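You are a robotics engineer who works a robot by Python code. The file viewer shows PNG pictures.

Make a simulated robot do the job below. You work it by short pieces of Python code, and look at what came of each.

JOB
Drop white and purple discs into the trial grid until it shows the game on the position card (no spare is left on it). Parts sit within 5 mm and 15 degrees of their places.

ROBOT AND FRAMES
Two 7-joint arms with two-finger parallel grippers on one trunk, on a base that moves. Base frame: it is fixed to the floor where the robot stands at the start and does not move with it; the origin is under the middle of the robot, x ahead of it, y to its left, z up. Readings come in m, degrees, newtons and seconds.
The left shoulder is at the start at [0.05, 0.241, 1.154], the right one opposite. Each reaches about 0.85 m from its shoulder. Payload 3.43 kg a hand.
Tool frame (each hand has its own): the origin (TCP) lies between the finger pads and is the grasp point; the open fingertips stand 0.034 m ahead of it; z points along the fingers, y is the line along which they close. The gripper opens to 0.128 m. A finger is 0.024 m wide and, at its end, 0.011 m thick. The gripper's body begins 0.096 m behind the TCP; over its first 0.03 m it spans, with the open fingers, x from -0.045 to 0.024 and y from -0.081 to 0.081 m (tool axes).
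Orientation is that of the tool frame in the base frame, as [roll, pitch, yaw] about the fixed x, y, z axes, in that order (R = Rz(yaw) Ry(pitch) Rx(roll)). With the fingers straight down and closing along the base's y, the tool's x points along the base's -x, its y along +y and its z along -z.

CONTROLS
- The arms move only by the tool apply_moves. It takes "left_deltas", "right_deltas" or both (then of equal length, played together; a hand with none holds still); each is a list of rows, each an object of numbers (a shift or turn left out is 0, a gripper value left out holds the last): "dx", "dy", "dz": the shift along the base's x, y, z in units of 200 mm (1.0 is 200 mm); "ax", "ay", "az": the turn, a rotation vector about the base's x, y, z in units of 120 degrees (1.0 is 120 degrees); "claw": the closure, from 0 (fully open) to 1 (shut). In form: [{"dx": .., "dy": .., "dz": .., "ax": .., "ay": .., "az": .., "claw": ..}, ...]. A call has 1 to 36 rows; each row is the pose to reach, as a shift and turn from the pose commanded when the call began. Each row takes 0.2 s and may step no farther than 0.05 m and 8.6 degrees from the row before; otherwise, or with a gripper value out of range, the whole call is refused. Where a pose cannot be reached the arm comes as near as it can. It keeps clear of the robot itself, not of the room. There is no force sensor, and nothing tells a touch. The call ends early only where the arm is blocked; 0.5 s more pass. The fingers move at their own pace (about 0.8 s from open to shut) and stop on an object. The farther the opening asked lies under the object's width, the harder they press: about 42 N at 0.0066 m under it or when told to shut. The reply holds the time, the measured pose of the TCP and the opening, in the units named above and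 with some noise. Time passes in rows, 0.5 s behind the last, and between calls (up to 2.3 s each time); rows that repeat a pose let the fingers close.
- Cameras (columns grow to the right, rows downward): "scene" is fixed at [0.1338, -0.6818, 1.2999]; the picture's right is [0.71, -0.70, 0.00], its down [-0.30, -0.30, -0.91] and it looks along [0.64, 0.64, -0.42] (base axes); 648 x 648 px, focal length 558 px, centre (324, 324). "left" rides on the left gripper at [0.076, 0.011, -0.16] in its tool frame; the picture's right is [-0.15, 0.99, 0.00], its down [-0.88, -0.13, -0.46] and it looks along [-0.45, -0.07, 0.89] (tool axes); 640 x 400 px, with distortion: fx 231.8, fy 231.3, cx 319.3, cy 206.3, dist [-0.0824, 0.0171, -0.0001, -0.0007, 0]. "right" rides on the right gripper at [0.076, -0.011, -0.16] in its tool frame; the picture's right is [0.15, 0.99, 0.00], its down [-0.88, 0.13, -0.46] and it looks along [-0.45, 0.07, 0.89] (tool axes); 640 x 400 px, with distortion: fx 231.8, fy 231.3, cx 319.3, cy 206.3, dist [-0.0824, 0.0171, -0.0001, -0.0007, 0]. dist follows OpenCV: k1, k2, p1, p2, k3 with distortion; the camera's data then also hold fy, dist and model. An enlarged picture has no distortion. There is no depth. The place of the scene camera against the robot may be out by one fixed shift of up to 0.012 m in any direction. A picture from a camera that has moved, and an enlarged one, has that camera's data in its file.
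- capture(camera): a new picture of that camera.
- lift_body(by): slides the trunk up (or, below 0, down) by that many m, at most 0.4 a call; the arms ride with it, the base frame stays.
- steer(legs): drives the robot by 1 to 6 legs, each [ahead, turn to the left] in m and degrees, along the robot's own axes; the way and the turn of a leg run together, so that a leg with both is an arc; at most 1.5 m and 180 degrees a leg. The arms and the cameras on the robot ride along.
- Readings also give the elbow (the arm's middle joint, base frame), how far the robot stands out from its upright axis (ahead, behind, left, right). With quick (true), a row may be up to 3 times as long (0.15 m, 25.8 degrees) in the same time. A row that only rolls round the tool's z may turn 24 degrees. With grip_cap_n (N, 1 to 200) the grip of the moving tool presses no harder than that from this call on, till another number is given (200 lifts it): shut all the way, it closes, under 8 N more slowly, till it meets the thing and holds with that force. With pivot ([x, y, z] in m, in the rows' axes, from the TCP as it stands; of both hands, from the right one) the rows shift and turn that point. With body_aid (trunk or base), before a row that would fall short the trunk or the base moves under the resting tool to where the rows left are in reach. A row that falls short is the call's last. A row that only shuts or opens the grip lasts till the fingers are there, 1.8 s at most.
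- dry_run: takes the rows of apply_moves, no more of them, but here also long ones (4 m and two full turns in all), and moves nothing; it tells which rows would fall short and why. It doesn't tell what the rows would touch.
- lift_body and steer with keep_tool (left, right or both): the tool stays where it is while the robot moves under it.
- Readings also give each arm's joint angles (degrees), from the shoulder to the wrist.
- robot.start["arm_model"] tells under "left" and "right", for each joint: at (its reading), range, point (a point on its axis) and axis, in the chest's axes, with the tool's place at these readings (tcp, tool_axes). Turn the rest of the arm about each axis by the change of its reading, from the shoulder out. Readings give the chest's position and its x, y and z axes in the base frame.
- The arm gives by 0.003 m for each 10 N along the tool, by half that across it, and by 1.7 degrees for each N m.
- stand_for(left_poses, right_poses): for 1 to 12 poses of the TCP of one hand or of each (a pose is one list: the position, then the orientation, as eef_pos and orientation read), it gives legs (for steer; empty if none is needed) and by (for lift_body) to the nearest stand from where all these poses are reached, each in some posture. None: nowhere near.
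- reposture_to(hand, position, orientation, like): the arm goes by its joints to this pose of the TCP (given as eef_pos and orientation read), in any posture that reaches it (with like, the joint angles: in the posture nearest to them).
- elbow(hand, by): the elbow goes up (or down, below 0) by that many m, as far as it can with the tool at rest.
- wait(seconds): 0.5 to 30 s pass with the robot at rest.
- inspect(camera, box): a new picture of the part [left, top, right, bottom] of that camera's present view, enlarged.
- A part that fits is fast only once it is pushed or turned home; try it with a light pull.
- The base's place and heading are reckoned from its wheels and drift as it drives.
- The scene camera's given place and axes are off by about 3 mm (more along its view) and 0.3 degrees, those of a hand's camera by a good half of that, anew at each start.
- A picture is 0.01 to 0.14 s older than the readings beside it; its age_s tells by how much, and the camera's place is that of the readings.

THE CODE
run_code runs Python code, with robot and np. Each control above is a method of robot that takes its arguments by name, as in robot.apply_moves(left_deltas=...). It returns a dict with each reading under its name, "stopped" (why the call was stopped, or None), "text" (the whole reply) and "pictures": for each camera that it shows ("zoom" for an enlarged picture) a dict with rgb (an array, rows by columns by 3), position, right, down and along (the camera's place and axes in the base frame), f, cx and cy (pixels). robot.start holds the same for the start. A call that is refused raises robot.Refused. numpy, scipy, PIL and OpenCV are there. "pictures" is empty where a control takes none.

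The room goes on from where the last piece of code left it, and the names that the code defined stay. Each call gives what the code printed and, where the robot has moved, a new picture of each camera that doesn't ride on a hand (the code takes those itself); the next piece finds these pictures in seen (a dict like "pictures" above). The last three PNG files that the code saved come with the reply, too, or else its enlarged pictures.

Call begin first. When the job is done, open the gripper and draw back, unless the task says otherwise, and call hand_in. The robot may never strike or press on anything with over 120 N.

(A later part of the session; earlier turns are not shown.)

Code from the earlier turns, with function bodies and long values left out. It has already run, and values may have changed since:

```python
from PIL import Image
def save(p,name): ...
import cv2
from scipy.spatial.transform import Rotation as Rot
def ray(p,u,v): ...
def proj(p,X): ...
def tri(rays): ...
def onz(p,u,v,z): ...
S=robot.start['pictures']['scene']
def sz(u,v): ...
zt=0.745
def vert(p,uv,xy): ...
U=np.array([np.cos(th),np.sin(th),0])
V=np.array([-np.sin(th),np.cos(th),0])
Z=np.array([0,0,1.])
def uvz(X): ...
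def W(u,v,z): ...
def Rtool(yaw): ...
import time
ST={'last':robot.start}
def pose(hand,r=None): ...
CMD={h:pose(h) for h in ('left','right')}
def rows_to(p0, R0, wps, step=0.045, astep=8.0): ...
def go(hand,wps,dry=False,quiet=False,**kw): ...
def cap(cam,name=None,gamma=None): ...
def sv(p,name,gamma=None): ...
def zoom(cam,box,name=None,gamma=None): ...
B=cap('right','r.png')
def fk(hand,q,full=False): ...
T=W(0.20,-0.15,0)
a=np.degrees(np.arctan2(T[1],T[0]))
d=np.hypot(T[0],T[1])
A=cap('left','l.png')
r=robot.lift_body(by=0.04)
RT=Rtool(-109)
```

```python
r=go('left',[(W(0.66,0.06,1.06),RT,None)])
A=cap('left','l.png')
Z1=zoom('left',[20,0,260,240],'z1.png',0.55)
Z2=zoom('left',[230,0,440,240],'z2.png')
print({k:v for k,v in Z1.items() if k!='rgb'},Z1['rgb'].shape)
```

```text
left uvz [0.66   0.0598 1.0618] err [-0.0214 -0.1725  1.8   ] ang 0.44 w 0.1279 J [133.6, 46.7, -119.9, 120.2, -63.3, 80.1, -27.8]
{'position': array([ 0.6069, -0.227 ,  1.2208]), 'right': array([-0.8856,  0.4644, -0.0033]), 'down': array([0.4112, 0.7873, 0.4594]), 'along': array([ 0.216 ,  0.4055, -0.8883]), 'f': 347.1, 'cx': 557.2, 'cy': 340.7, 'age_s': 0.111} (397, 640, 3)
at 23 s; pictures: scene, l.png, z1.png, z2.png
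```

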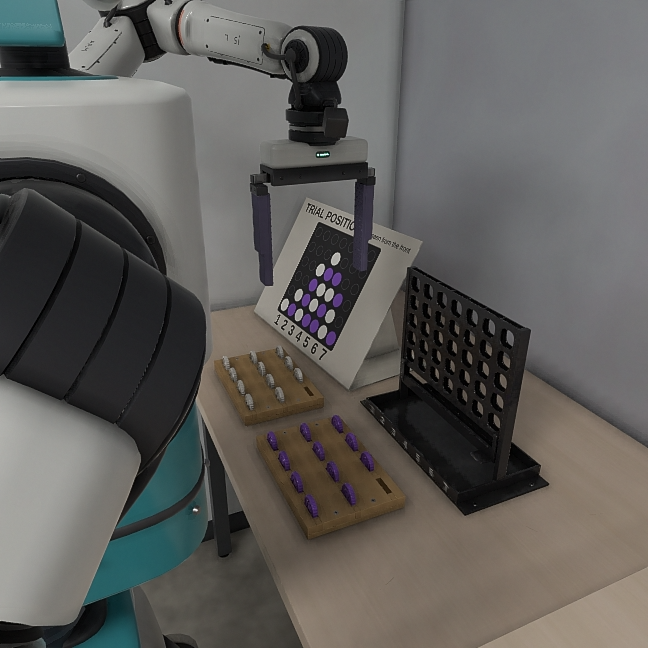

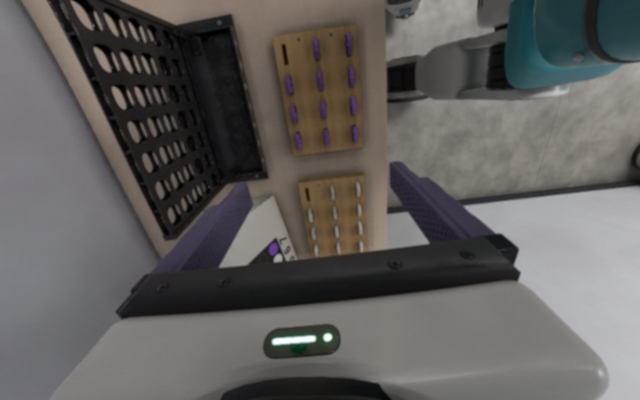

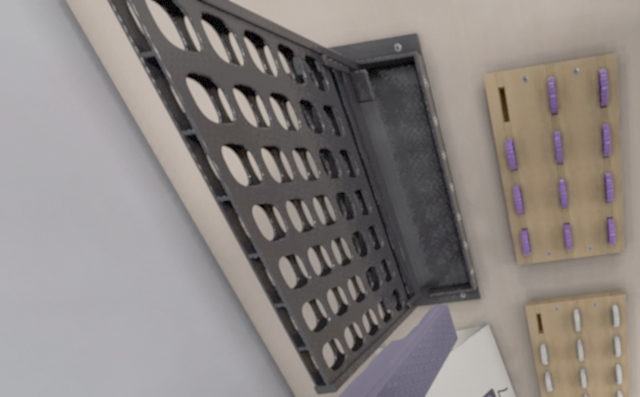

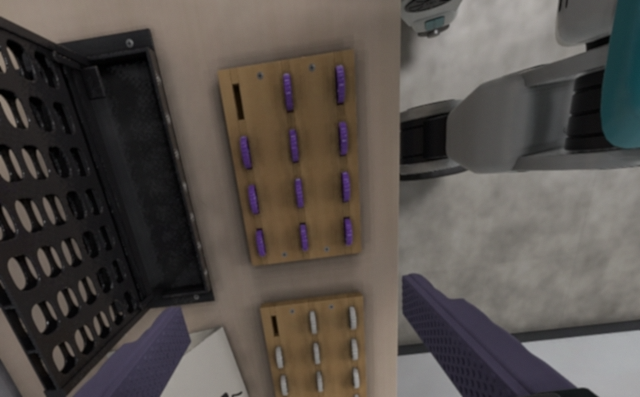

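```python
r=go('left',[(W(0.70,0.08,1.10),RT,None),(W(0.87,0.08,1.09),RT,None)])
A=cap('left','l.png')
Z1=zoom('left',[160,0,480,200],'z1.png',0.55)
```

```text
left uvz [0.8717 0.0798 1.0905] err [ 1.7283 -0.248   0.5   ] ang 0.37 w 0.1279 J [116.8, 23.7, -117.0, 59.5, -61.3, 90.3, -61.3]
at 25 s; pictures: scene, l.png, z1.png
```

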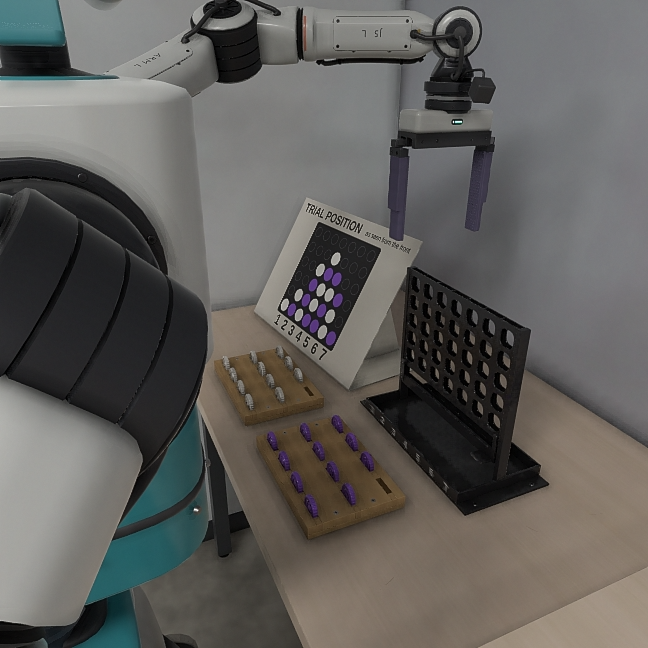

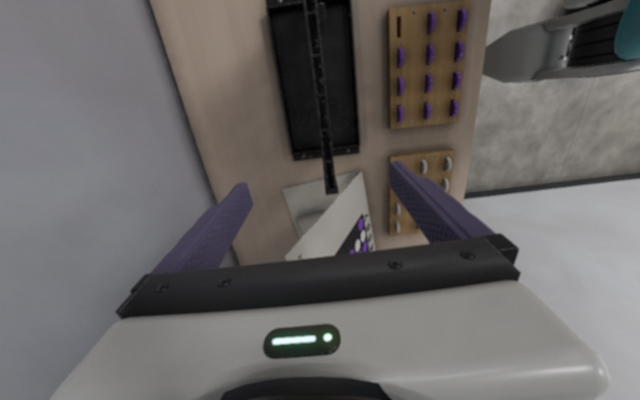

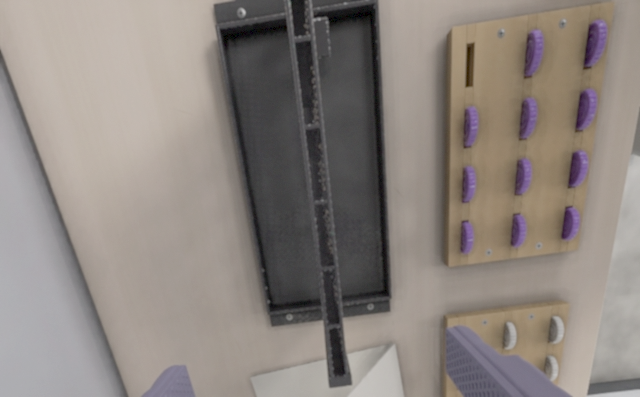

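```python
def rect(p,z,ur,vr,res=0.0002,plane='z'):
    # top view: image columns = -v (left = +v), rows = -u (top = far)
    vs=np.arange(vr[1],vr[0],-res); us=np.arange(ur[1],ur[0],-res)
    VV,UU=np.meshgrid(vs,us)
    X=UU[...,None]*U+VV[...,None]*V+z*Z
    px=proj(p,X.reshape(-1,3)).reshape(*UU.shape,2).astype(np.float32)
    return cv2.remap(p['rgb'],px[...,0],px[...,1],cv2.INTER_CUBIC)
def rectu(p,u,vr,zr,res=0.0002):
    vs=np.arange(vr[1],vr[0],-res); zs=np.arange(zr[1],zr[0],-res)
    VV,ZZ=np.meshgrid(vs,zs)
    X=u*U+VV[...,None]*V+ZZ[...,None]*Z
    px=proj(p,X.reshape(-1,3)).reshape(*VV.shape,2).astype(np.float32)
    return cv2.remap(p['rgb'],px[...,0],px[...,1],cv2.INTER_CUBIC)
def gam(im,g=0.55): return ((im/255.)**g*255).astype(np.uint8)
def zoomat(cam,full,X,w,n=1):
    c=proj(full,X)[0]; H,Wd=full['rgb'].shape[:2]; h=w*H/Wd
    l=min(max(c[0]-w/2,0),Wd-w); t=min(max(c[1]-h/2,0),H-h)
    ps=[zoom(cam,[l,t,l+w,t+h]) for _ in range(n)]
    p=dict(ps[0])
    if n>1:
        p['rgb']=np.mean([q['rgb'].astype(float) for q in ps],0).astype(np.uint8)
        for k in ('position','right','down','along'): p[k]=np.mean([q[k] for q in ps],0)
    return p
t=time.time()
for i in range(5):
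    q=cap('left'); print(q['position'],q['along'],q['right'])
print(time.time()-t)
views=[]
for v in (0.10,0.02,-0.06):
    go('left',[(W(0.875,v,1.07),RT,None)]); robot.wait(seconds=0.5)
    F=cap('left')
    tiles=[zoomat('left',F,W(0.885,v+dv,0.995),107,2) for dv in (0.0,-0.06,-0.12)]
    views.append((F,tiles))
rows=[]
for F,tiles in views:
    im=np.max([rect(t,0.995,(0.86,0.91),(-0.14,0.15),0.00025) for t in tiles],0); rows.append(gam(im))
Image.fromarray(np.vstack(rows)).save('z1.png')
sv(views[1][1][1],'z2.png',0.55)
```

```text
[ 0.8143 -0.2756  1.2491] [ 0.2079  0.4055 -0.8901] [-0.8854  0.4647  0.0049]
[ 0.8143 -0.2756  1.2491] [ 0.2079  0.4055 -0.8901] [-0.8854  0.4647  0.0049]
[ 0.8143 -0.2756  1.2491] [ 0.2079  0.4055 -0.8901] [-0.8854  0.4647  0.0049]
[ 0.8143 -0.2756  1.2491] [ 0.2079  0.4055 -0.8901] [-0.8854  0.4647  0.0049]
[ 0.8143 -0.2756  1.2491] [ 0.2079  0.4055 -0.8901] [-0.8854  0.4647  0.0049]
2.267286777496338
left uvz [0.8747 0.0998 1.0686] err [-0.3386 -0.2009 -1.4   ] ang 0.37 w 0.1279 J [116.0, 25.6, -119.5, 60.2, -61.4, 87.5, -63.4]
left uvz [0.8744 0.0195 1.0698] err [-0.6222 -0.4662 -0.2   ] ang 0.36 w 0.1279 J [114.5, 16.4, -116.7, 57.8, -60.3, 87.5, -56.1]
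left uvz [ 0.8737 -0.0602  1.0702] err [-1.2903 -0.2293  0.2   ] ang 0.36 w 0.1279 J [112.8, 5.0, -115.8, 50.1, -58.0, 88.1, -51.9]
at 29 s; pictures: scene, z1.png, z2.png
```

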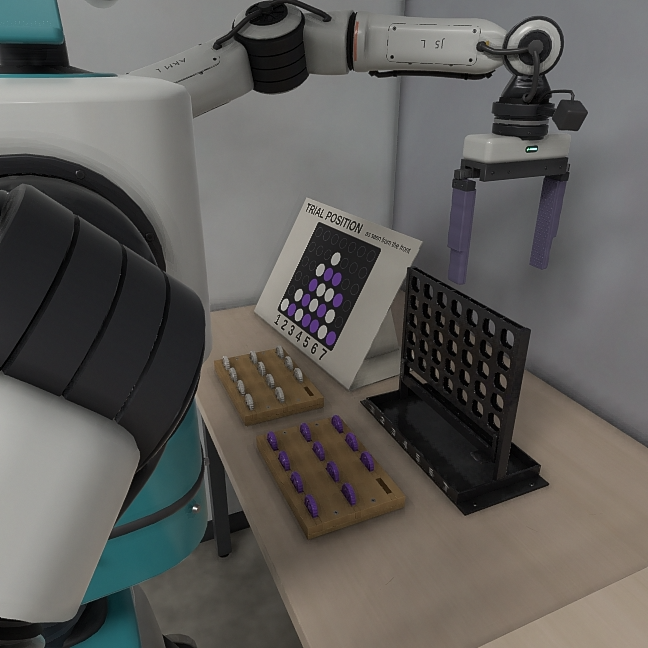

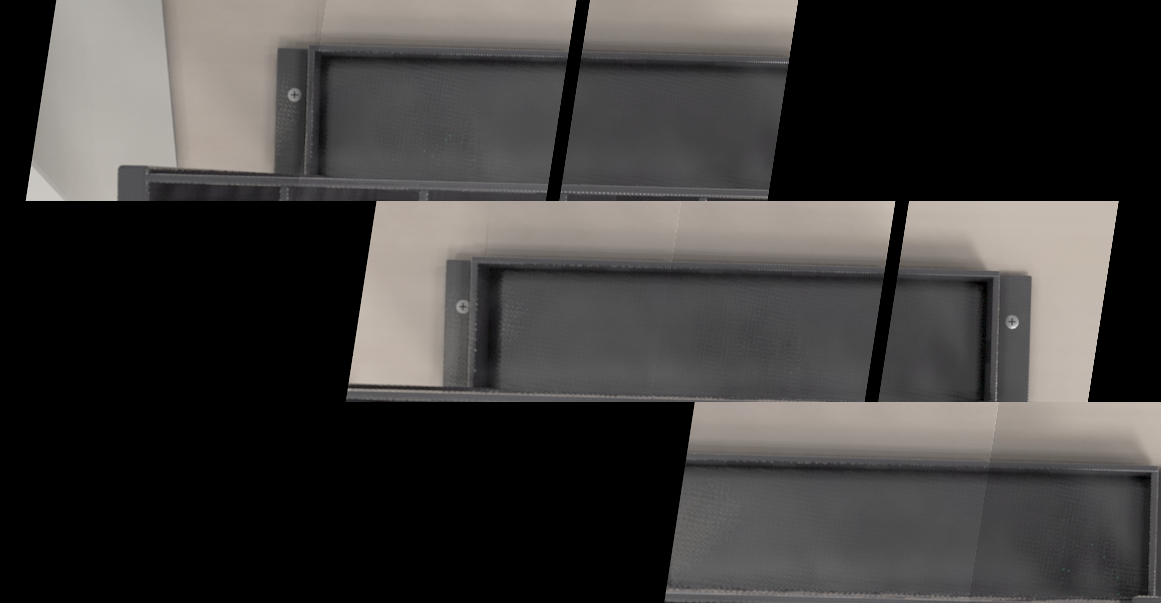

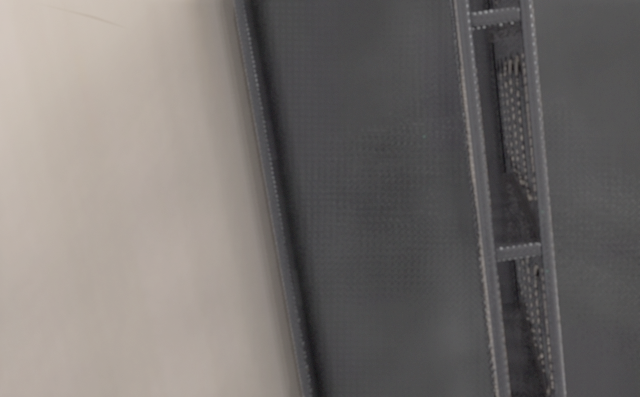

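```python
rows=[]
for F,tiles in views:
    im=np.max([rect(t,0.995,(0.84,0.875),(-0.14,0.15),0.00025) for t in tiles],0); rows.append(gam(im))
Image.fromarray(np.vstack(rows)).save('z1.png')
for i in range(6):
    r=robot.wait(seconds=0.5); q=cap('left')
    p,Rr=pose('left',r)
    pf,Rf=fk('left',r['left_joint angles']); Cm=np.array(r['chest axes']).T
    print(uvz(p),r['left_orientation'],uvz(q['position']),q['along'],uvz(Cm@pf+r['chest position']),r['chest position'],r['left_joint angles'])
```

```text
[ 0.8737 -0.06    1.0705] [-179.9, 0.2, -109.2] [ 0.8623 -0.1359  1.2301] [ 0.2127  0.406  -0.8888] [ 0.8734 -0.0606  1.0696] [0.2286, -0.2321, 1.1937] [112.8, 5.2, -115.7, 50.3, -58.0, 87.9, -51.9]
[ 0.8738 -0.06    1.0704] [-179.9, 0.2, -109.2] [ 0.8623 -0.1359  1.23  ] [ 0.2126  0.406  -0.8888] [ 0.8734 -0.0606  1.0696] [0.2286, -0.2321, 1.1937] [112.8, 5.2, -115.7, 50.3, -58.0, 87.9, -51.9]
[ 0.8737 -0.06    1.0704] [-179.9, 0.2, -109.2] [ 0.8623 -0.1359  1.23  ] [ 0.2126  0.4061 -0.8888] [ 0.8731 -0.0604  1.0696] [0.2286, -0.2321, 1.1937] [112.8, 5.2, -115.7, 50.3, -58.0, 88.0, -51.9]
[ 0.8737 -0.06    1.0704] [-179.9, 0.2, -109.2] [ 0.8623 -0.1359  1.23  ] [ 0.2126  0.4061 -0.8888] [ 0.8731 -0.0604  1.0696] [0.2286, -0.2321, 1.1937] [112.8, 5.2, -115.7, 50.3, -58.0, 88.0, -51.9]
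[ 0.8737 -0.06    1.0704] [-179.9, 0.2, -109.2] [ 0.8623 -0.1359  1.23  ] [ 0.2127  0.406  -0.8888] [ 0.8734 -0.0606  1.0696] [0.2286, -0.2321, 1.1937] [112.8, 5.2, -115.7, 50.3, -58.0, 87.9, -51.9]
[ 0.8737 -0.06    1.0704] [-179.9, 0.2, -109.2] [ 0.8623 -0.1359  1.23  ] [ 0.2126  0.4061 -0.8888] [ 0.8731 -0.0604  1.0696] [0.2286, -0.2321, 1.1937] [112.8, 5.2, -115.7, 50.3, -58.0, 88.0, -51.9]
at 32 s; pictures: scene, z1.png
```

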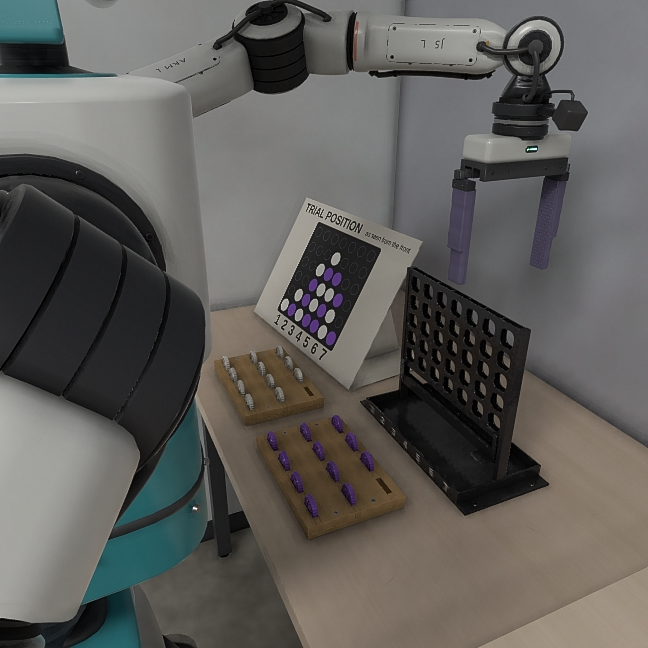

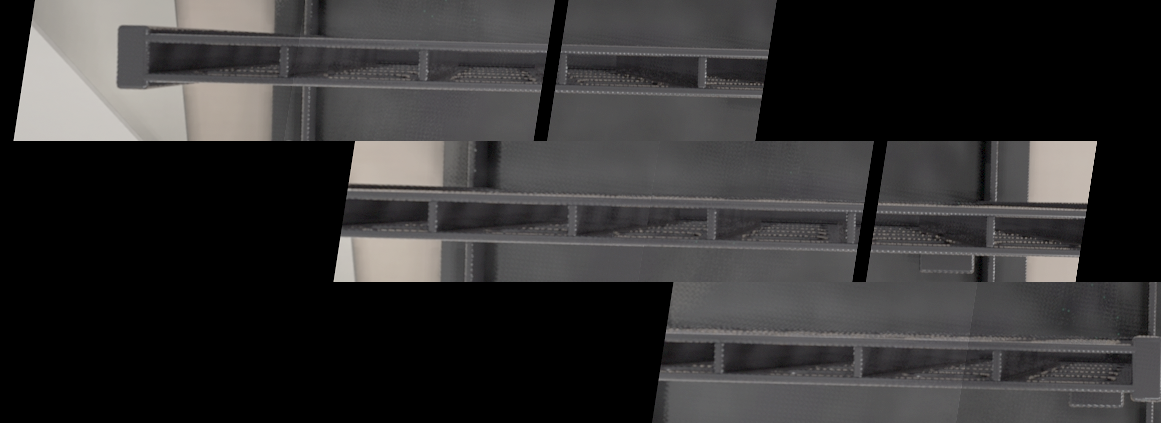

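```python
rows=[]
for F,tiles in views:
    im=np.max([rect(t,0.9887,(0.84,0.875),(-0.14,0.15),0.00025) for t in tiles],0); rows.append(gam(im))
Image.fromarray(np.vstack(rows)).save('z1.png')
gviews=views
RT=Rtool(-110.5)
go('left',[(W(0.80,0.0,1.08),RT,0.6),(W(0.65,0.05,1.06),RT,None),(W(0.64,0.12,0.90),RT,None)])
pv=[]
for v in (0.12,0.0):
    go('left',[(W(0.64,v,0.90),RT,None)]); robot.wait(seconds=0.5)
    F=cap('left')
    t=zoomat('left',F,W(0.64,v-0.07,0.765),230,2)
    pv.append((F,t))
sv(pv[0][1],'z2.png'); sv(pv[1][0],'l.png')
```

```text
left uvz [0.6408 0.1198 0.9008] err [ 0.8241 -0.2436  0.8   ] ang 0.25 w 0.0511 J [111.2, 60.1, -126.0, 126.9, -91.9, 69.9, -28.8]
left uvz [0.6409 0.12   0.9011] err [ 0.8536 -0.0219  1.1   ] ang 0.22 w 0.0511 J [111.3, 60.1, -126.0, 127.0, -91.9, 70.0, -28.7]
left uvz [ 0.6391 -0.0007  0.9004] err [-0.8662 -0.654   0.4   ] ang 0.41 w 0.0511 J [105.8, 36.1, -118.5, 123.8, -89.6, 67.6, -8.1]
at 37 s; pictures: scene, z1.png, z2.png, l.png
```

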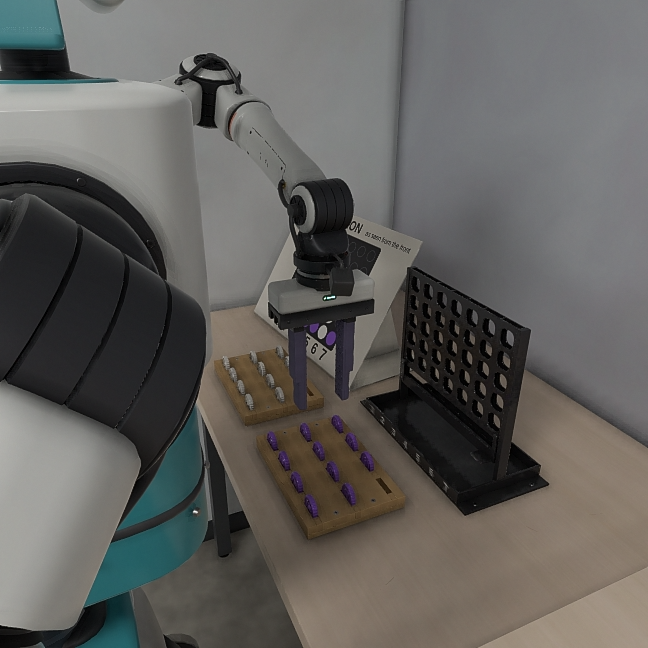

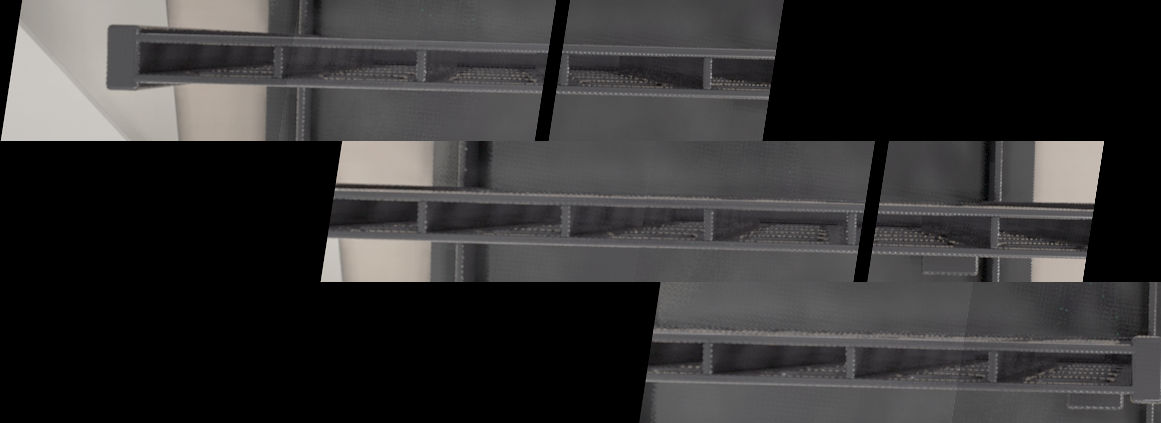

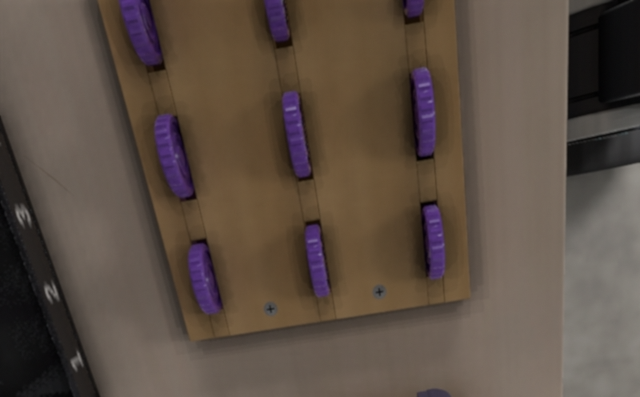

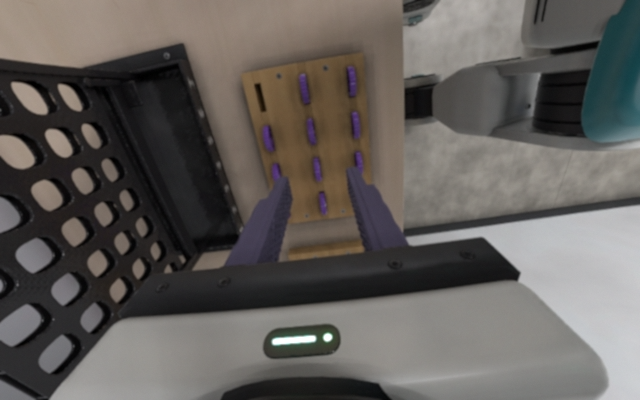

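```python
def mosaic(ts,z,ur,vr,res):
    out=None
    for t in ts:
        im=rect(t,z,ur,vr,res); 
        m=cv2.erode((im.max(2)>0).astype(np.uint8),np.ones((5,5)))>0
        if out is None: out=np.zeros_like(im)
        out[m]=im[m]
    return out
rv={}
for v in (0.0,0.12,0.28,0.38):
    go('left',[(W(0.635,v,0.90),RT,0.2)]); robot.wait(seconds=0.5)
    F=cap('left')
    ts=[zoomat('left',F,W(0.64,v+dv,0.765),200,1) for dv in (0.03,-0.05,-0.13)]
    rv[v]=(F,ts)
a=[mosaic(rv[v][1],0.765,(0.55,0.73),(-0.14,0.12),0.0004) for v in (0.0,0.12)]
b=[mosaic(rv[v][1],0.765,(0.55,0.73),(0.13,0.39),0.0004) for v in (0.28,0.38)]
Image.fromarray(np.hstack(a)).save('z1.png');Image.fromarray(np.hstack(b)).save('z2.png')
```

```text
left uvz [ 0.6361 -0.0004  0.9007] err [ 1.0957 -0.431   0.7   ] ang 0.33 w 0.1024 J [105.8, 36.7, -118.6, 124.9, -90.1, 67.4, -7.6]
left uvz [0.6344 0.1208 0.9018] err [-0.5746  0.8318  1.8   ] ang 0.22 w 0.1024 J [110.3, 61.5, -125.4, 128.1, -93.1, 70.3, -28.5]
left uvz [0.6337 0.2793 0.901 ] err [-1.3155 -0.6744  1.    ] ang 0.14 w 0.1024 J [107.8, 87.0, -119.5, 117.0, -94.4, 79.1, -62.5]
left uvz [0.6337 0.3796 0.901 ] err [-1.2609 -0.3932  1.    ] ang 0.33 w 0.1024 J [106.0, 92.7, -115.7, 102.4, -92.7, 80.7, -82.6]
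at 43 s; pictures: scene, z1.png, z2.png
```

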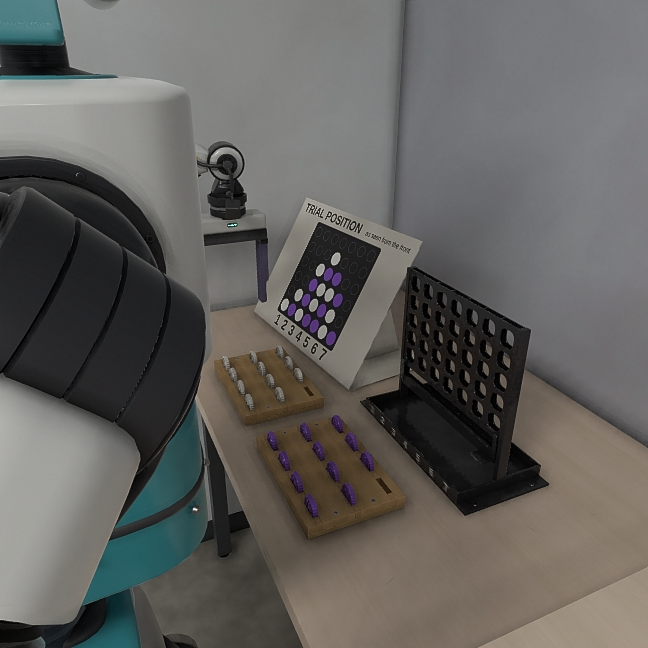

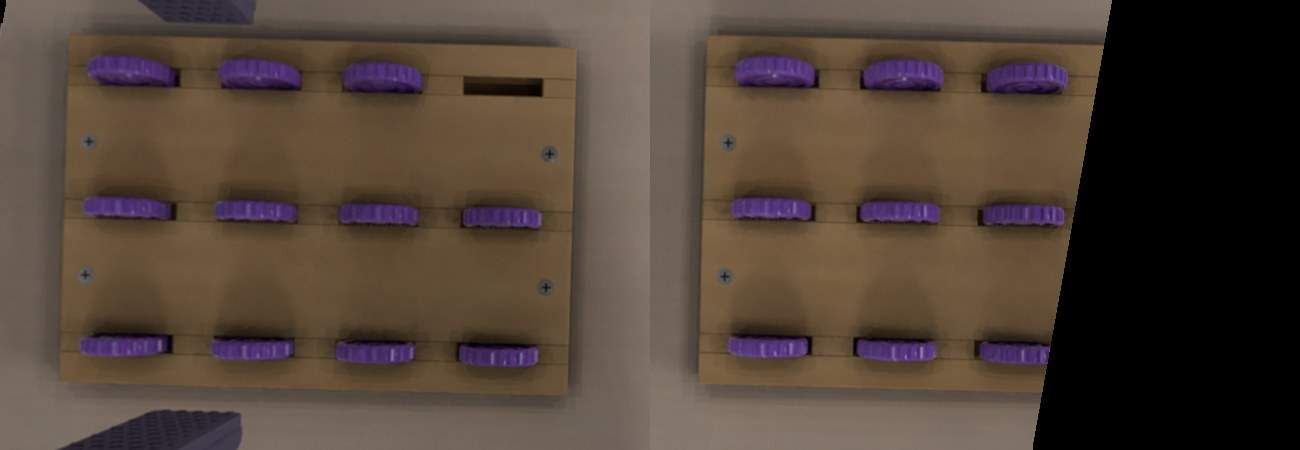

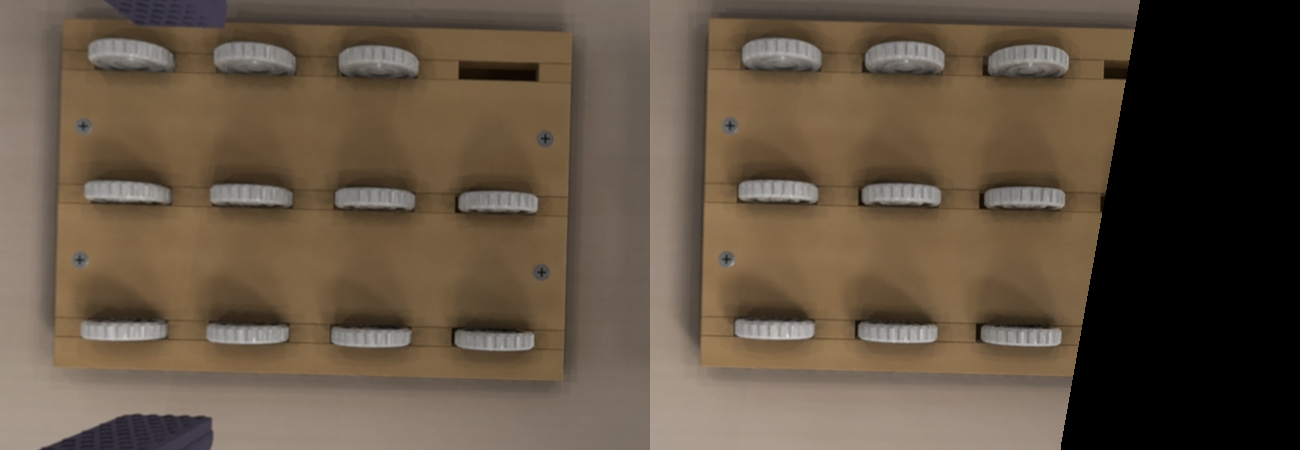

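```python
go('left',[(W(0.62,0.38,0.97),RT,None)]); 
F=cap('left'); 
zc=zoom('scene',[268,215,388,365])
pts=np.float32([proj(zc,onz(S,u,v,0.5))[0] for u,v in [(245+267*0.324-6.5,190+99*0.324),(245+459*0.324-6.5,190+180*0.324),(245+303*0.324-6.5,190+497*0.324),(245+138*0.324-6.5,190+372*0.324)]])
sv(zc,'z1.png')
go('left',[(W(0.62,0.10,0.97),RT,None),(W(0.66,0.05,0.86),RT,None)])
F=cap('left','l.png',0.6)
t=zoom('left',[0,20,300,260],'z2.png',0.5)
```

```text
left uvz [0.6193 0.3793 0.9709] err [-0.7415 -0.7258  0.9   ] ang 0.28 w 0.1024 J [111.9, 96.5, -106.9, 106.3, -91.0, 95.4, -82.5]
left uvz [0.659  0.0495 0.8626] err [-1.0267 -0.4603  2.6   ] ang 0.30 w 0.1024 J [96.8, 45.5, -117.4, 120.1, -97.2, 68.3, -17.8]
at 46 s; pictures: scene, z1.png, l.png, z2.png
```

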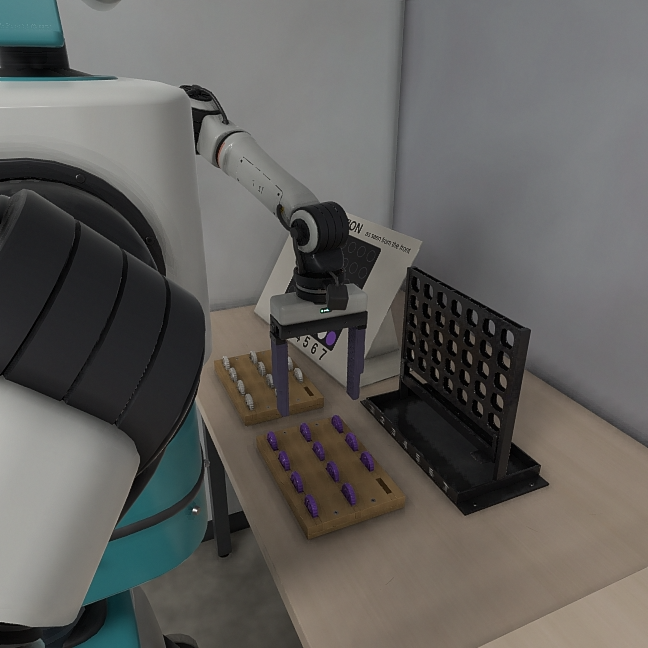

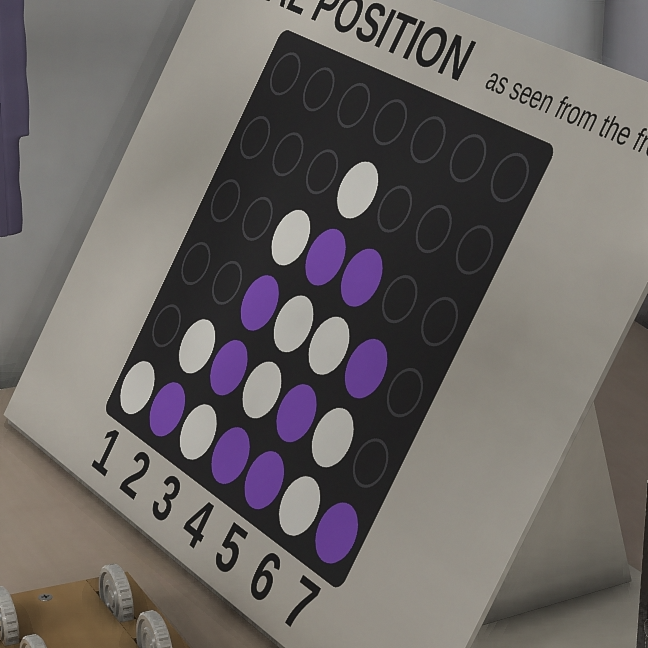

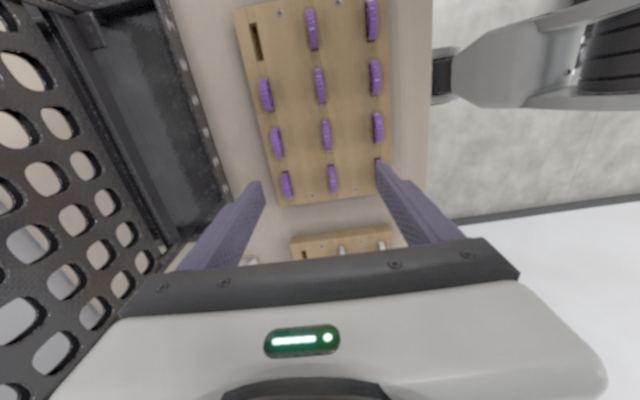

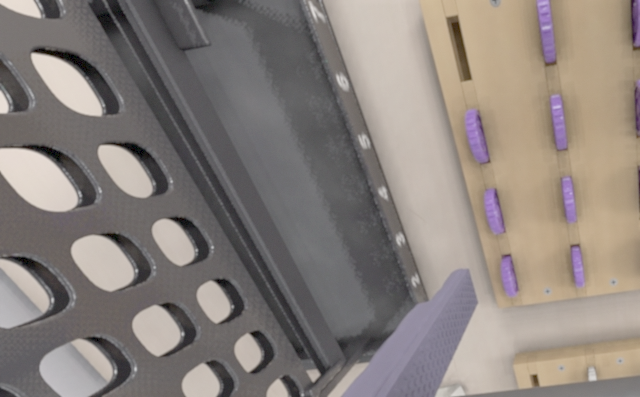

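```python
Hc=cv2.getPerspectiveTransform(np.float32([(285,29),(555,146),(340,589),(105,407)]),np.float32([(20,20),(440,20),(440,380),(20,380)]))
Image.fromarray(cv2.warpPerspective(zc['rgb'],Hc,(460,440))).save('card.png')
# rough screw places (old frame) from the plans
def from_plan(px,py,v1,cam,z=0.757):
    X=W(0.73-py*0.0004,v1-px*0.0004,0.765); c=np.array(cam['position']); return c+(X-c)*(z-c[2])/(X[2]-c[2])
scr=[from_plan(*q,0.12,rv[0.0][0]) for q in [(89,142),(85,274),(549,154),(545.5,287.5)]]+[from_plan(*q,0.39,rv[0.28][0]) for q in [(83,126),(80,259.5),(545,139),(541.5,272)]]
th=np.radians(-20.6); U=np.array([np.cos(th),np.sin(th),0]); V=np.array([-np.sin(th),np.cos(th),0])
RT=Rtool(-110.6)
for s_ in scr: print(uvz(s_))
def find_screw(p,X,rad_m=0.012):
    c=proj(p,X)[0]; d=np.linalg.norm(X-p['position']); r=int(rad_m*p['f']/d)
    H,Wd=p['rgb'].shape[:2]
    if not(r<c[0]<Wd-r-1 and r<c[1]<H-r-1): return None
    x0,y0=int(c[0])-r,int(c[1])-r
    sub=p['rgb'][y0:y0+2*r+1,x0:x0+2*r+1].astype(float)
    sat=(sub[...,0]-sub[...,2])/(sub.sum(2)+1)
    bg=np.median(sat); m=(sat<bg*0.45).astype(np.uint8)
    n,lab,stt,cen=cv2.connectedComponentsWithStats(m)
    exp=np.pi*(0.0033*p['f']/d)**2*abs((X-p['position'])[2])/d
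    best=None
    for i in range(1,n):
        if 0.5*exp<stt[i,4]<1.6*exp and stt[i,0]>0 and stt[i,1]>0 and stt[i,0]+stt[i,2]<2*r and stt[i,1]+stt[i,3]<2*r:
            if best is None or np.linalg.norm(cen[i]-r)<np.linalg.norm(best-r): best=cen[i]
    return None if best is None else best+[x0,y0]
obs=[]  # (view id, picture, screw, px)
def addobs(vid,ts):
    for t in ts:
        for j,X in enumerate(scr):
            q=find_screw(t,X)
            if q is not None: obs.append((vid,t,j,q))
for v in rv: addobs('h%.2f'%v,rv[v][1])
addobs('pv0',[pv[0][1]]);addobs('pv1',[pv[1][1]])
go('left',[(W(0.66,0.1,1.0),RT,None)])
Fs=cap('scene')
sts=[zoomat('scene',Fs,X,108) for X in (scr[0],scr[2],scr[4],scr[6])]
addobs('scene',sts)
for o in obs: print(o[0],o[2],o[3],o[3]-proj(o[1],scr[o[2]])[0])
```

```text
[0.6719 0.1076 0.757 ]
[0.6176 0.1077 0.757 ]
[ 0.6722 -0.0815  0.757 ]
[ 0.6173 -0.0816  0.757 ]
[0.6709 0.3798 0.757 ]
[0.616  0.3795 0.757 ]
[0.6708 0.1899 0.757 ]
[0.6162 0.1898 0.757 ]
left uvz [0.66   0.1    1.0029] err [0.0121 0.0147 2.9   ] ang 0.14 w 0.1024 J [114.8, 54.6, -109.6, 122.7, -77.6, 83.2, -27.7]
h0.00 0 [269.0551 321.4016] [-0.5843  0.1284]
h0.00 1 [381.0229 306.542 ] [ 0.4055 -0.3258]
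h0.00 2 [219.9569  80.6275] [-0.2867 -0.39  ]
h0.00 3 [362.1715  55.438 ] [-0.4295 -0.2709]
h0.00 2 [269.5302 252.8147] [-0.1492 -0.3965]
h0.00 3 [403.4426 229.2377] [-0.4583 -0.1113]
h0.12 0 [210.9548  72.9749] [1.0977 2.8557]
h0.12 1 [342.8255  52.1085] [2.2264 2.0117]
h0.12 6 [248.6    248.9172] [-2.0986 -2.4376]
h0.12 7 [366.5817 232.3072] [-1.3259 -2.7312]
h0.12 0 [253.2181 268.8085] [1.0007 3.0824]
h0.12 1 [380.2154 248.7077] [2.1721 2.2511]
h0.28 4 [255.7008 306.6063] [ 0.0313 -0.4212]
h0.28 5 [368.8702 291.542 ] [0.2848 0.1263]
h0.28 7 [385.888  204.9751] [-0.0212  0.4596]
h0.38 4 [199.6244  99.5228] [-1.192  -3.3891]
h0.38 5 [329.1759  79.402 ] [-0.9422 -3.0223]
h0.38 4 [242.3722 294.3833] [-1.1938 -3.1462]
h0.38 5 [367.4725 275.0659] [-0.696  -2.7206]
pv0 0 [270.1314 308.5912] [1.1745 2.0368]
pv0 1 [378.9118 291.5   ] [2.4243 1.3923]
pv1 2 [242.4731 152.6075] [-0.1546  4.7868]
pv1 3 [364.4154 131.1692] [-0.2242  4.5933]
scene 0 [297.7282 315.3591] [-25.7551 -11.6519]
scene 6 [187.9868 167.9339] [-19.7962  -9.8633]
scene 2 [300.7697 320.3701] [-22.0151  -1.557 ]
scene 3 [ 78.0888 392.9325] [-28.2808  -0.7363]
scene 4 [302.3311 313.0927] [-21.595  -12.6512]
scene 6 [512.     593.9238] [-19.783   -9.8735]
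scene 0 [411.6812 459.396 ] [-25.8021 -11.6149]
scene 4 [92.4267 31.14  ] [-21.4994 -12.6039]
scene 6 [302.0181 311.8507] [-19.7649  -9.9466]
scene 7 [121.5317 354.4563] [-25.0873  -9.8191]
at 48 s; pictures: scene, card.png
```

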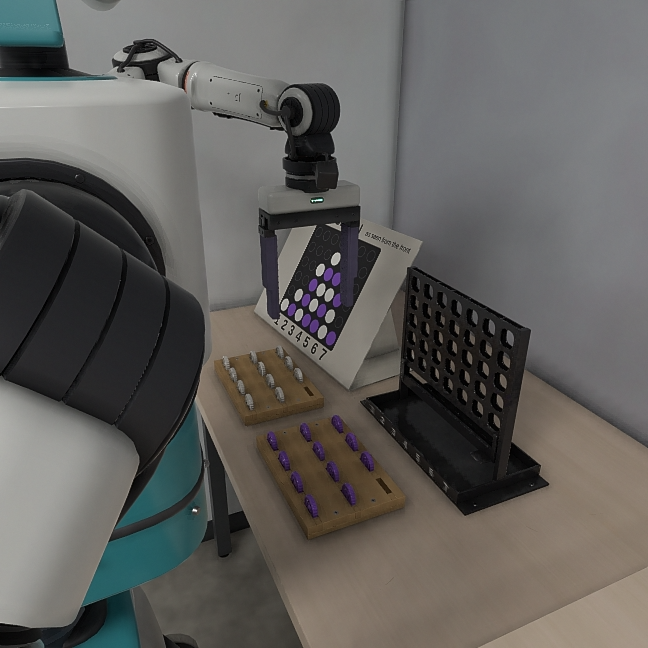

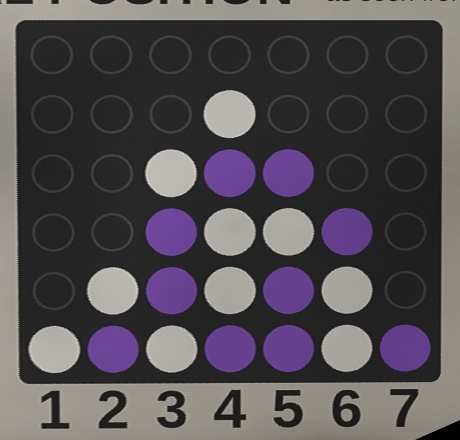

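```python
from scipy.optimize import least_squares
def pert(p,dt,dr,local=False):
    q=dict(p); M=np.array([p['right'],p['down'],p['along']]).T
    if local:
        q['position']=p['position']+M@dt; M2=M@Rot.from_rotvec(dr).as_matrix()
    else:
        q['position']=p['position']+dt; M2=Rot.from_rotvec(dr).as_matrix()@M
    q['right'],q['down'],q['along']=M2.T; return q
vids=sorted(set(o[0] for o in obs))
def unpack(x):
    P=[W(x[2*j],x[2*j+1],x[16]) for j in range(8)]
    return P,x[17:23],{v:x[23+6*i:29+6*i] for i,v in enumerate(vids)}
def res(x):
    P,he,vp=unpack(x); r=[]
    for vid,t,j,q in obs:
        c=t if vid=='scene' else pert(t,he[:3],he[3:],True)
        c=pert(c,vp[vid][:3],vp[vid][3:])
        r+=list((proj(c,P[j])[0]-q)/0.3)
    r+=list(he[:3]/0.0015)+list(he[3:]/np.radians(0.2))
    for v in vids:
        r+=list(vp[v][:3]/(0.012 if v=='scene' else 0.0007))+list(vp[v][3:]/np.radians(0.7 if v=='scene' else 0.12))
    return np.array(r)
x0=np.concatenate([np.array([uvz(s_)[:2] for s_ in scr]).ravel(),[0.757],np.zeros(6+6*len(vids))])
sol=least_squares(res,x0,x_scale=1e-3); P,he,vp=unpack(sol.x)
cov=np.linalg.inv(sol.jac.T@sol.jac)
print(sol.cost,'sd z',np.sqrt(cov[16,16]))
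for p in P: print(uvz(p))
print('he',he[:3]*1000,np.degrees(he[3:]))
for v in vids: print(v,uvz(vp[v][:3])*1000,np.degrees(uvz(vp[v][3:])))
```

```text
5.373207267320646 sd z 0.0018151452570717424
[0.6718 0.1089 0.7562]
[0.6167 0.1087 0.7562]
[ 0.6723 -0.0812  0.7562]
[ 0.6172 -0.0814  0.7562]
[0.671  0.3788 0.7562]
[0.6159 0.3787 0.7562]
[0.6716 0.1889 0.7562]
[0.6164 0.1888 0.7562]
he [ 0.1203 -0.0384 -0.2716] [ 0.031   0.0138 -0.0483]
h0.00 [-0.1267  0.3845  0.4022] [0.0614 0.0099 0.0692]
h0.12 [0.0242 0.1147 0.0785] [ 0.0192 -0.0005 -0.0173]
h0.28 [ 0.1452 -0.4194 -0.1131] [-0.0756 -0.0296  0.0039]
h0.38 [-0.0595  0.2967  0.017 ] [ 0.0468  0.0127 -0.0093]
pv0 [ 0.1848  0.2235 -0.107 ] [ 0.0324 -0.0278  0.0049]
pv1 [-0.1976 -0.6299 -0.2294] [-0.0958  0.0334 -0.0337]
scene [  8.686    8.8075 -14.1367] [-0.0125 -0.3077  0.0564]
at 48 s; pictures: none, as the robot has not moved
```

```python
SC=vp['scene'].copy()
def scn(p): return pert(p,SC[:3],SC[3:])
Fs=scn(cap('scene'))
def szoom(X,w=108,n=1): return scn(zoomat('scene',Fs,X,w,n))
t=szoom(W(0.59,-0.04,0.76))
im=rectu(t,0.5895-0.0033,(-0.09,0.015),(0.735,0.79),0.0001)
Image.fromarray(gam(im,0.7)).save('z1.png')
rows=[]
for F,tiles in gviews:
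    rows.append(gam(mosaic(tiles,0.9887,(0.84,0.875),(-0.13,0.16),0.00025)))
Image.fromarray(np.vstack(rows)).save('z2.png')
ts=[szoom(W(0.857,v,z),216) for v in (0.07,-0.05) for z in (0.93,0.80)]
out=None
for t in ts:
    im=rectu(t,0.851,(-0.14,0.17),(0.73,1.01),0.0004); m=cv2.erode((im.max(2)>0).astype(np.uint8),np.ones((5,5)))>0
    if out is None: out=np.zeros_like(im)
    out[m]=im[m]
Image.fromarray(gam(out,0.5)).save('z3.png')
```

```text
at 48 s; pictures: z1.png, z2.png, z3.png
```

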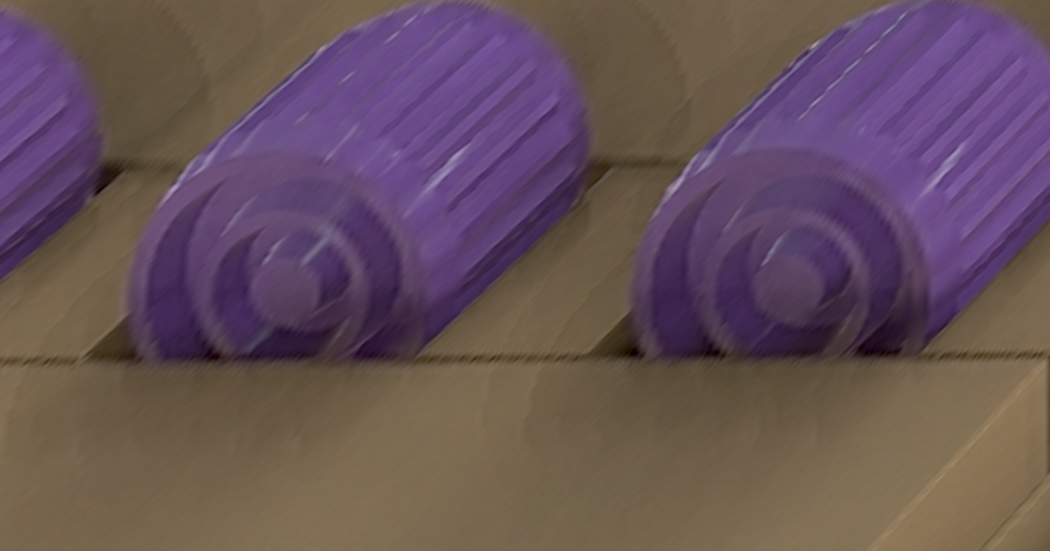

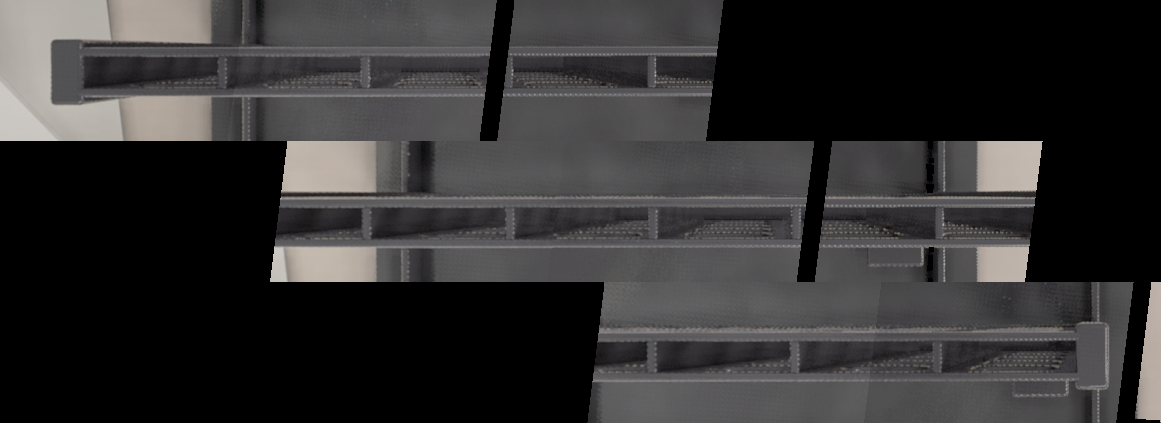

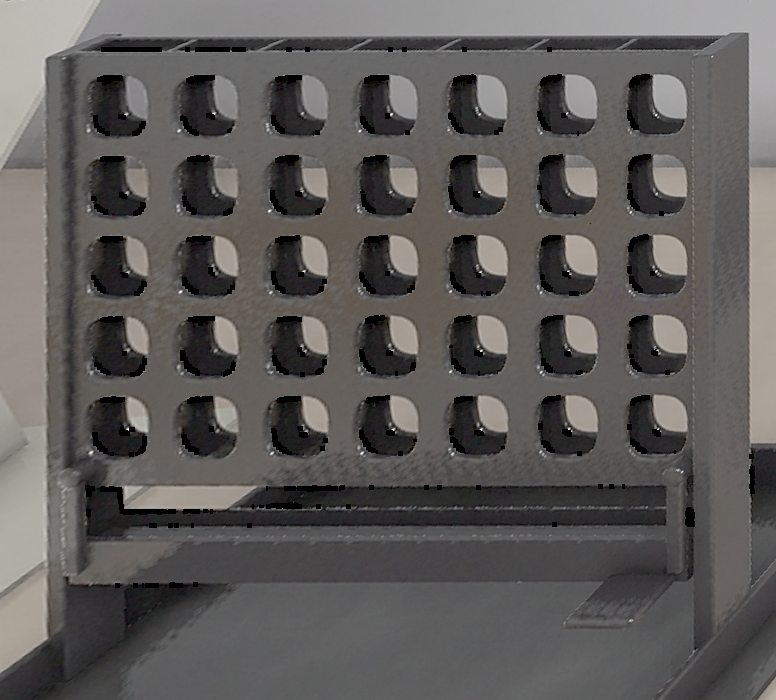

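```python
ZR=0.7562; ZD=0.762; ZG=0.989
def slot(color,row,col):  # row 0 near..2 far ; col 0 left..3 right
    u0,v0=(0.6445,0.0138) if color=='P' else (0.6437,0.2838)
    return np.array([u0+0.055*(row-1),v0+0.075-0.05*col])
def settle(s=0.5):
    r=robot.wait(seconds=s); ST['last']=r; return r
s_=slot('P',1,2)
go('left',[(W(*s_,0.90),RT,0.8),(W(*s_,0.825),RT,None,0.025)]); settle()
F=cap('left','l.png')
t=zoomat('left',F,W(*s_,0.77),107); sv(t,'z1.png')
def circ(c,r,n=72,Rr=None):
    a=np.linspace(0,2*np.pi,n,endpoint=False); return np.array(c)+r*(np.cos(a)[:,None]*V+np.sin(a)[:,None]*Z)
im=t['rgb'].copy()
for du in (-0.0035,0.0035):
    for q in proj(t,circ(W(s_[0]+du,s_[1],ZD),0.016)): cv2.circle(im,(int(round(q[0])),int(round(q[1]))),1,(0,255,0),-1)
Image.fromarray(im).save('z1.png')
sv(szoom(W(*s_,0.78)),'z2.png',0.7)
```

```text
left uvz [ 0.6441 -0.0106  0.8261] err [-0.4026  0.6454  1.1   ] ang 0.22 w 0.0253 J [93.3, 28.8, -119.9, 116.4, -100.9, 63.7, -3.2]
at 50 s; pictures: scene, l.png, z1.png, z2.png
```

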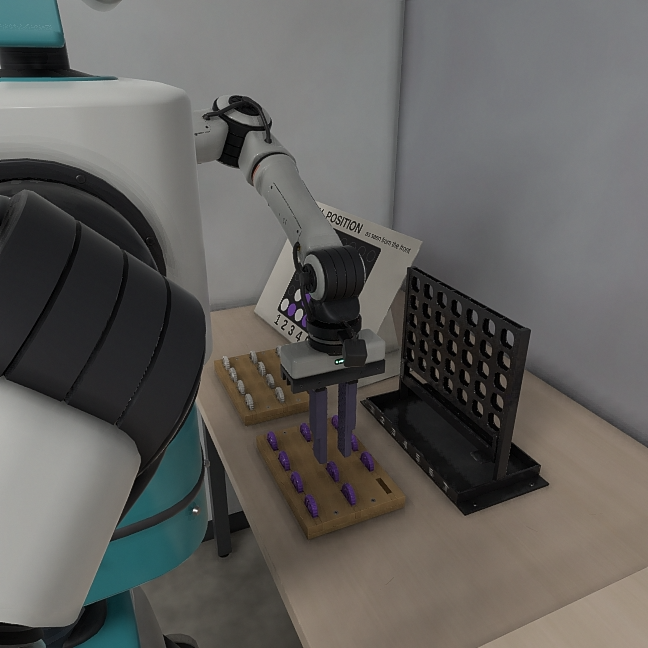

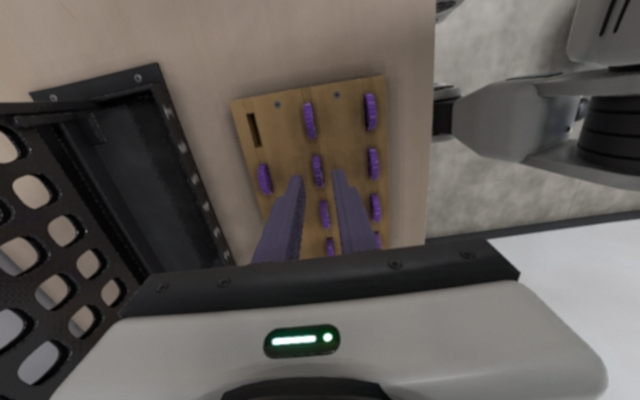

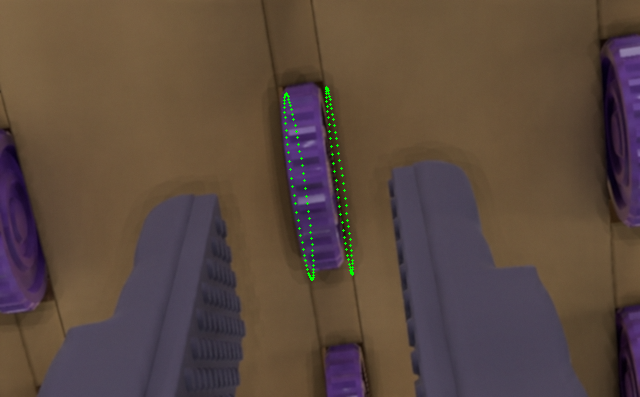

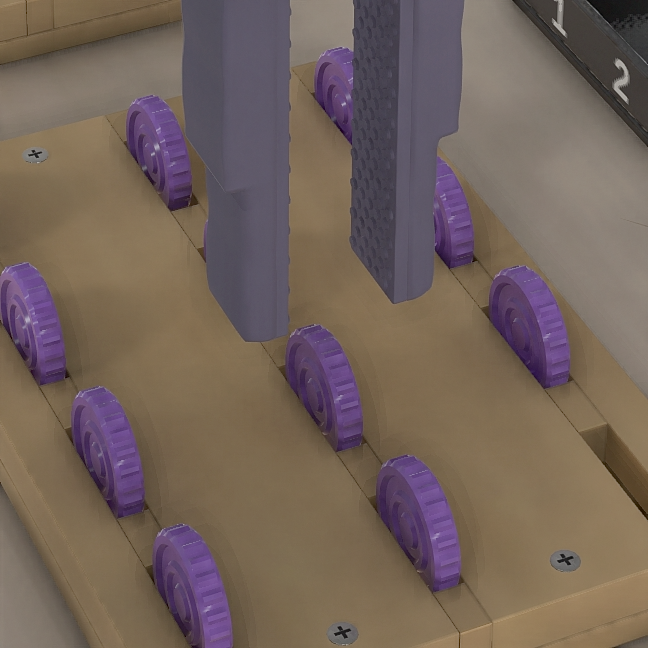

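```python
p,Rr=pose('left'); w=ST['last']['left_width']
ts_=szoom(W(*s_,0.78))
for sy in (-1,1):
    for sx in (1,-1):
        X=p+Rr.apply([sx*0.012,sy*w/2,0.034]); print(sx,sy,proj(t,X)[0],proj(ts_,X)[0])
print(proj(ts_,W(*s_,0.778)),proj(ts_,P[2]),proj(ts_,P[3]),proj(ts_,P[0]),proj(ts_,P[1]))
```

```text
1 -1 [224.9581 190.8828] [391.8623 294.7241]
-1 -1 [252.2693 334.8031] [347.7193 235.7835]
1 1 [393.2988 166.7796] [292.4481 323.2319]
-1 1 [412.1811 313.096 ] [250.2884 262.871 ]
[[321.6528 329.3028]] [[564.7423 560.3567]] [[342.1051 632.938 ]] [[225.7183 105.3954]] [[ 34.7198 154.5417]]
at 50 s; pictures: 164_zoom.png
```

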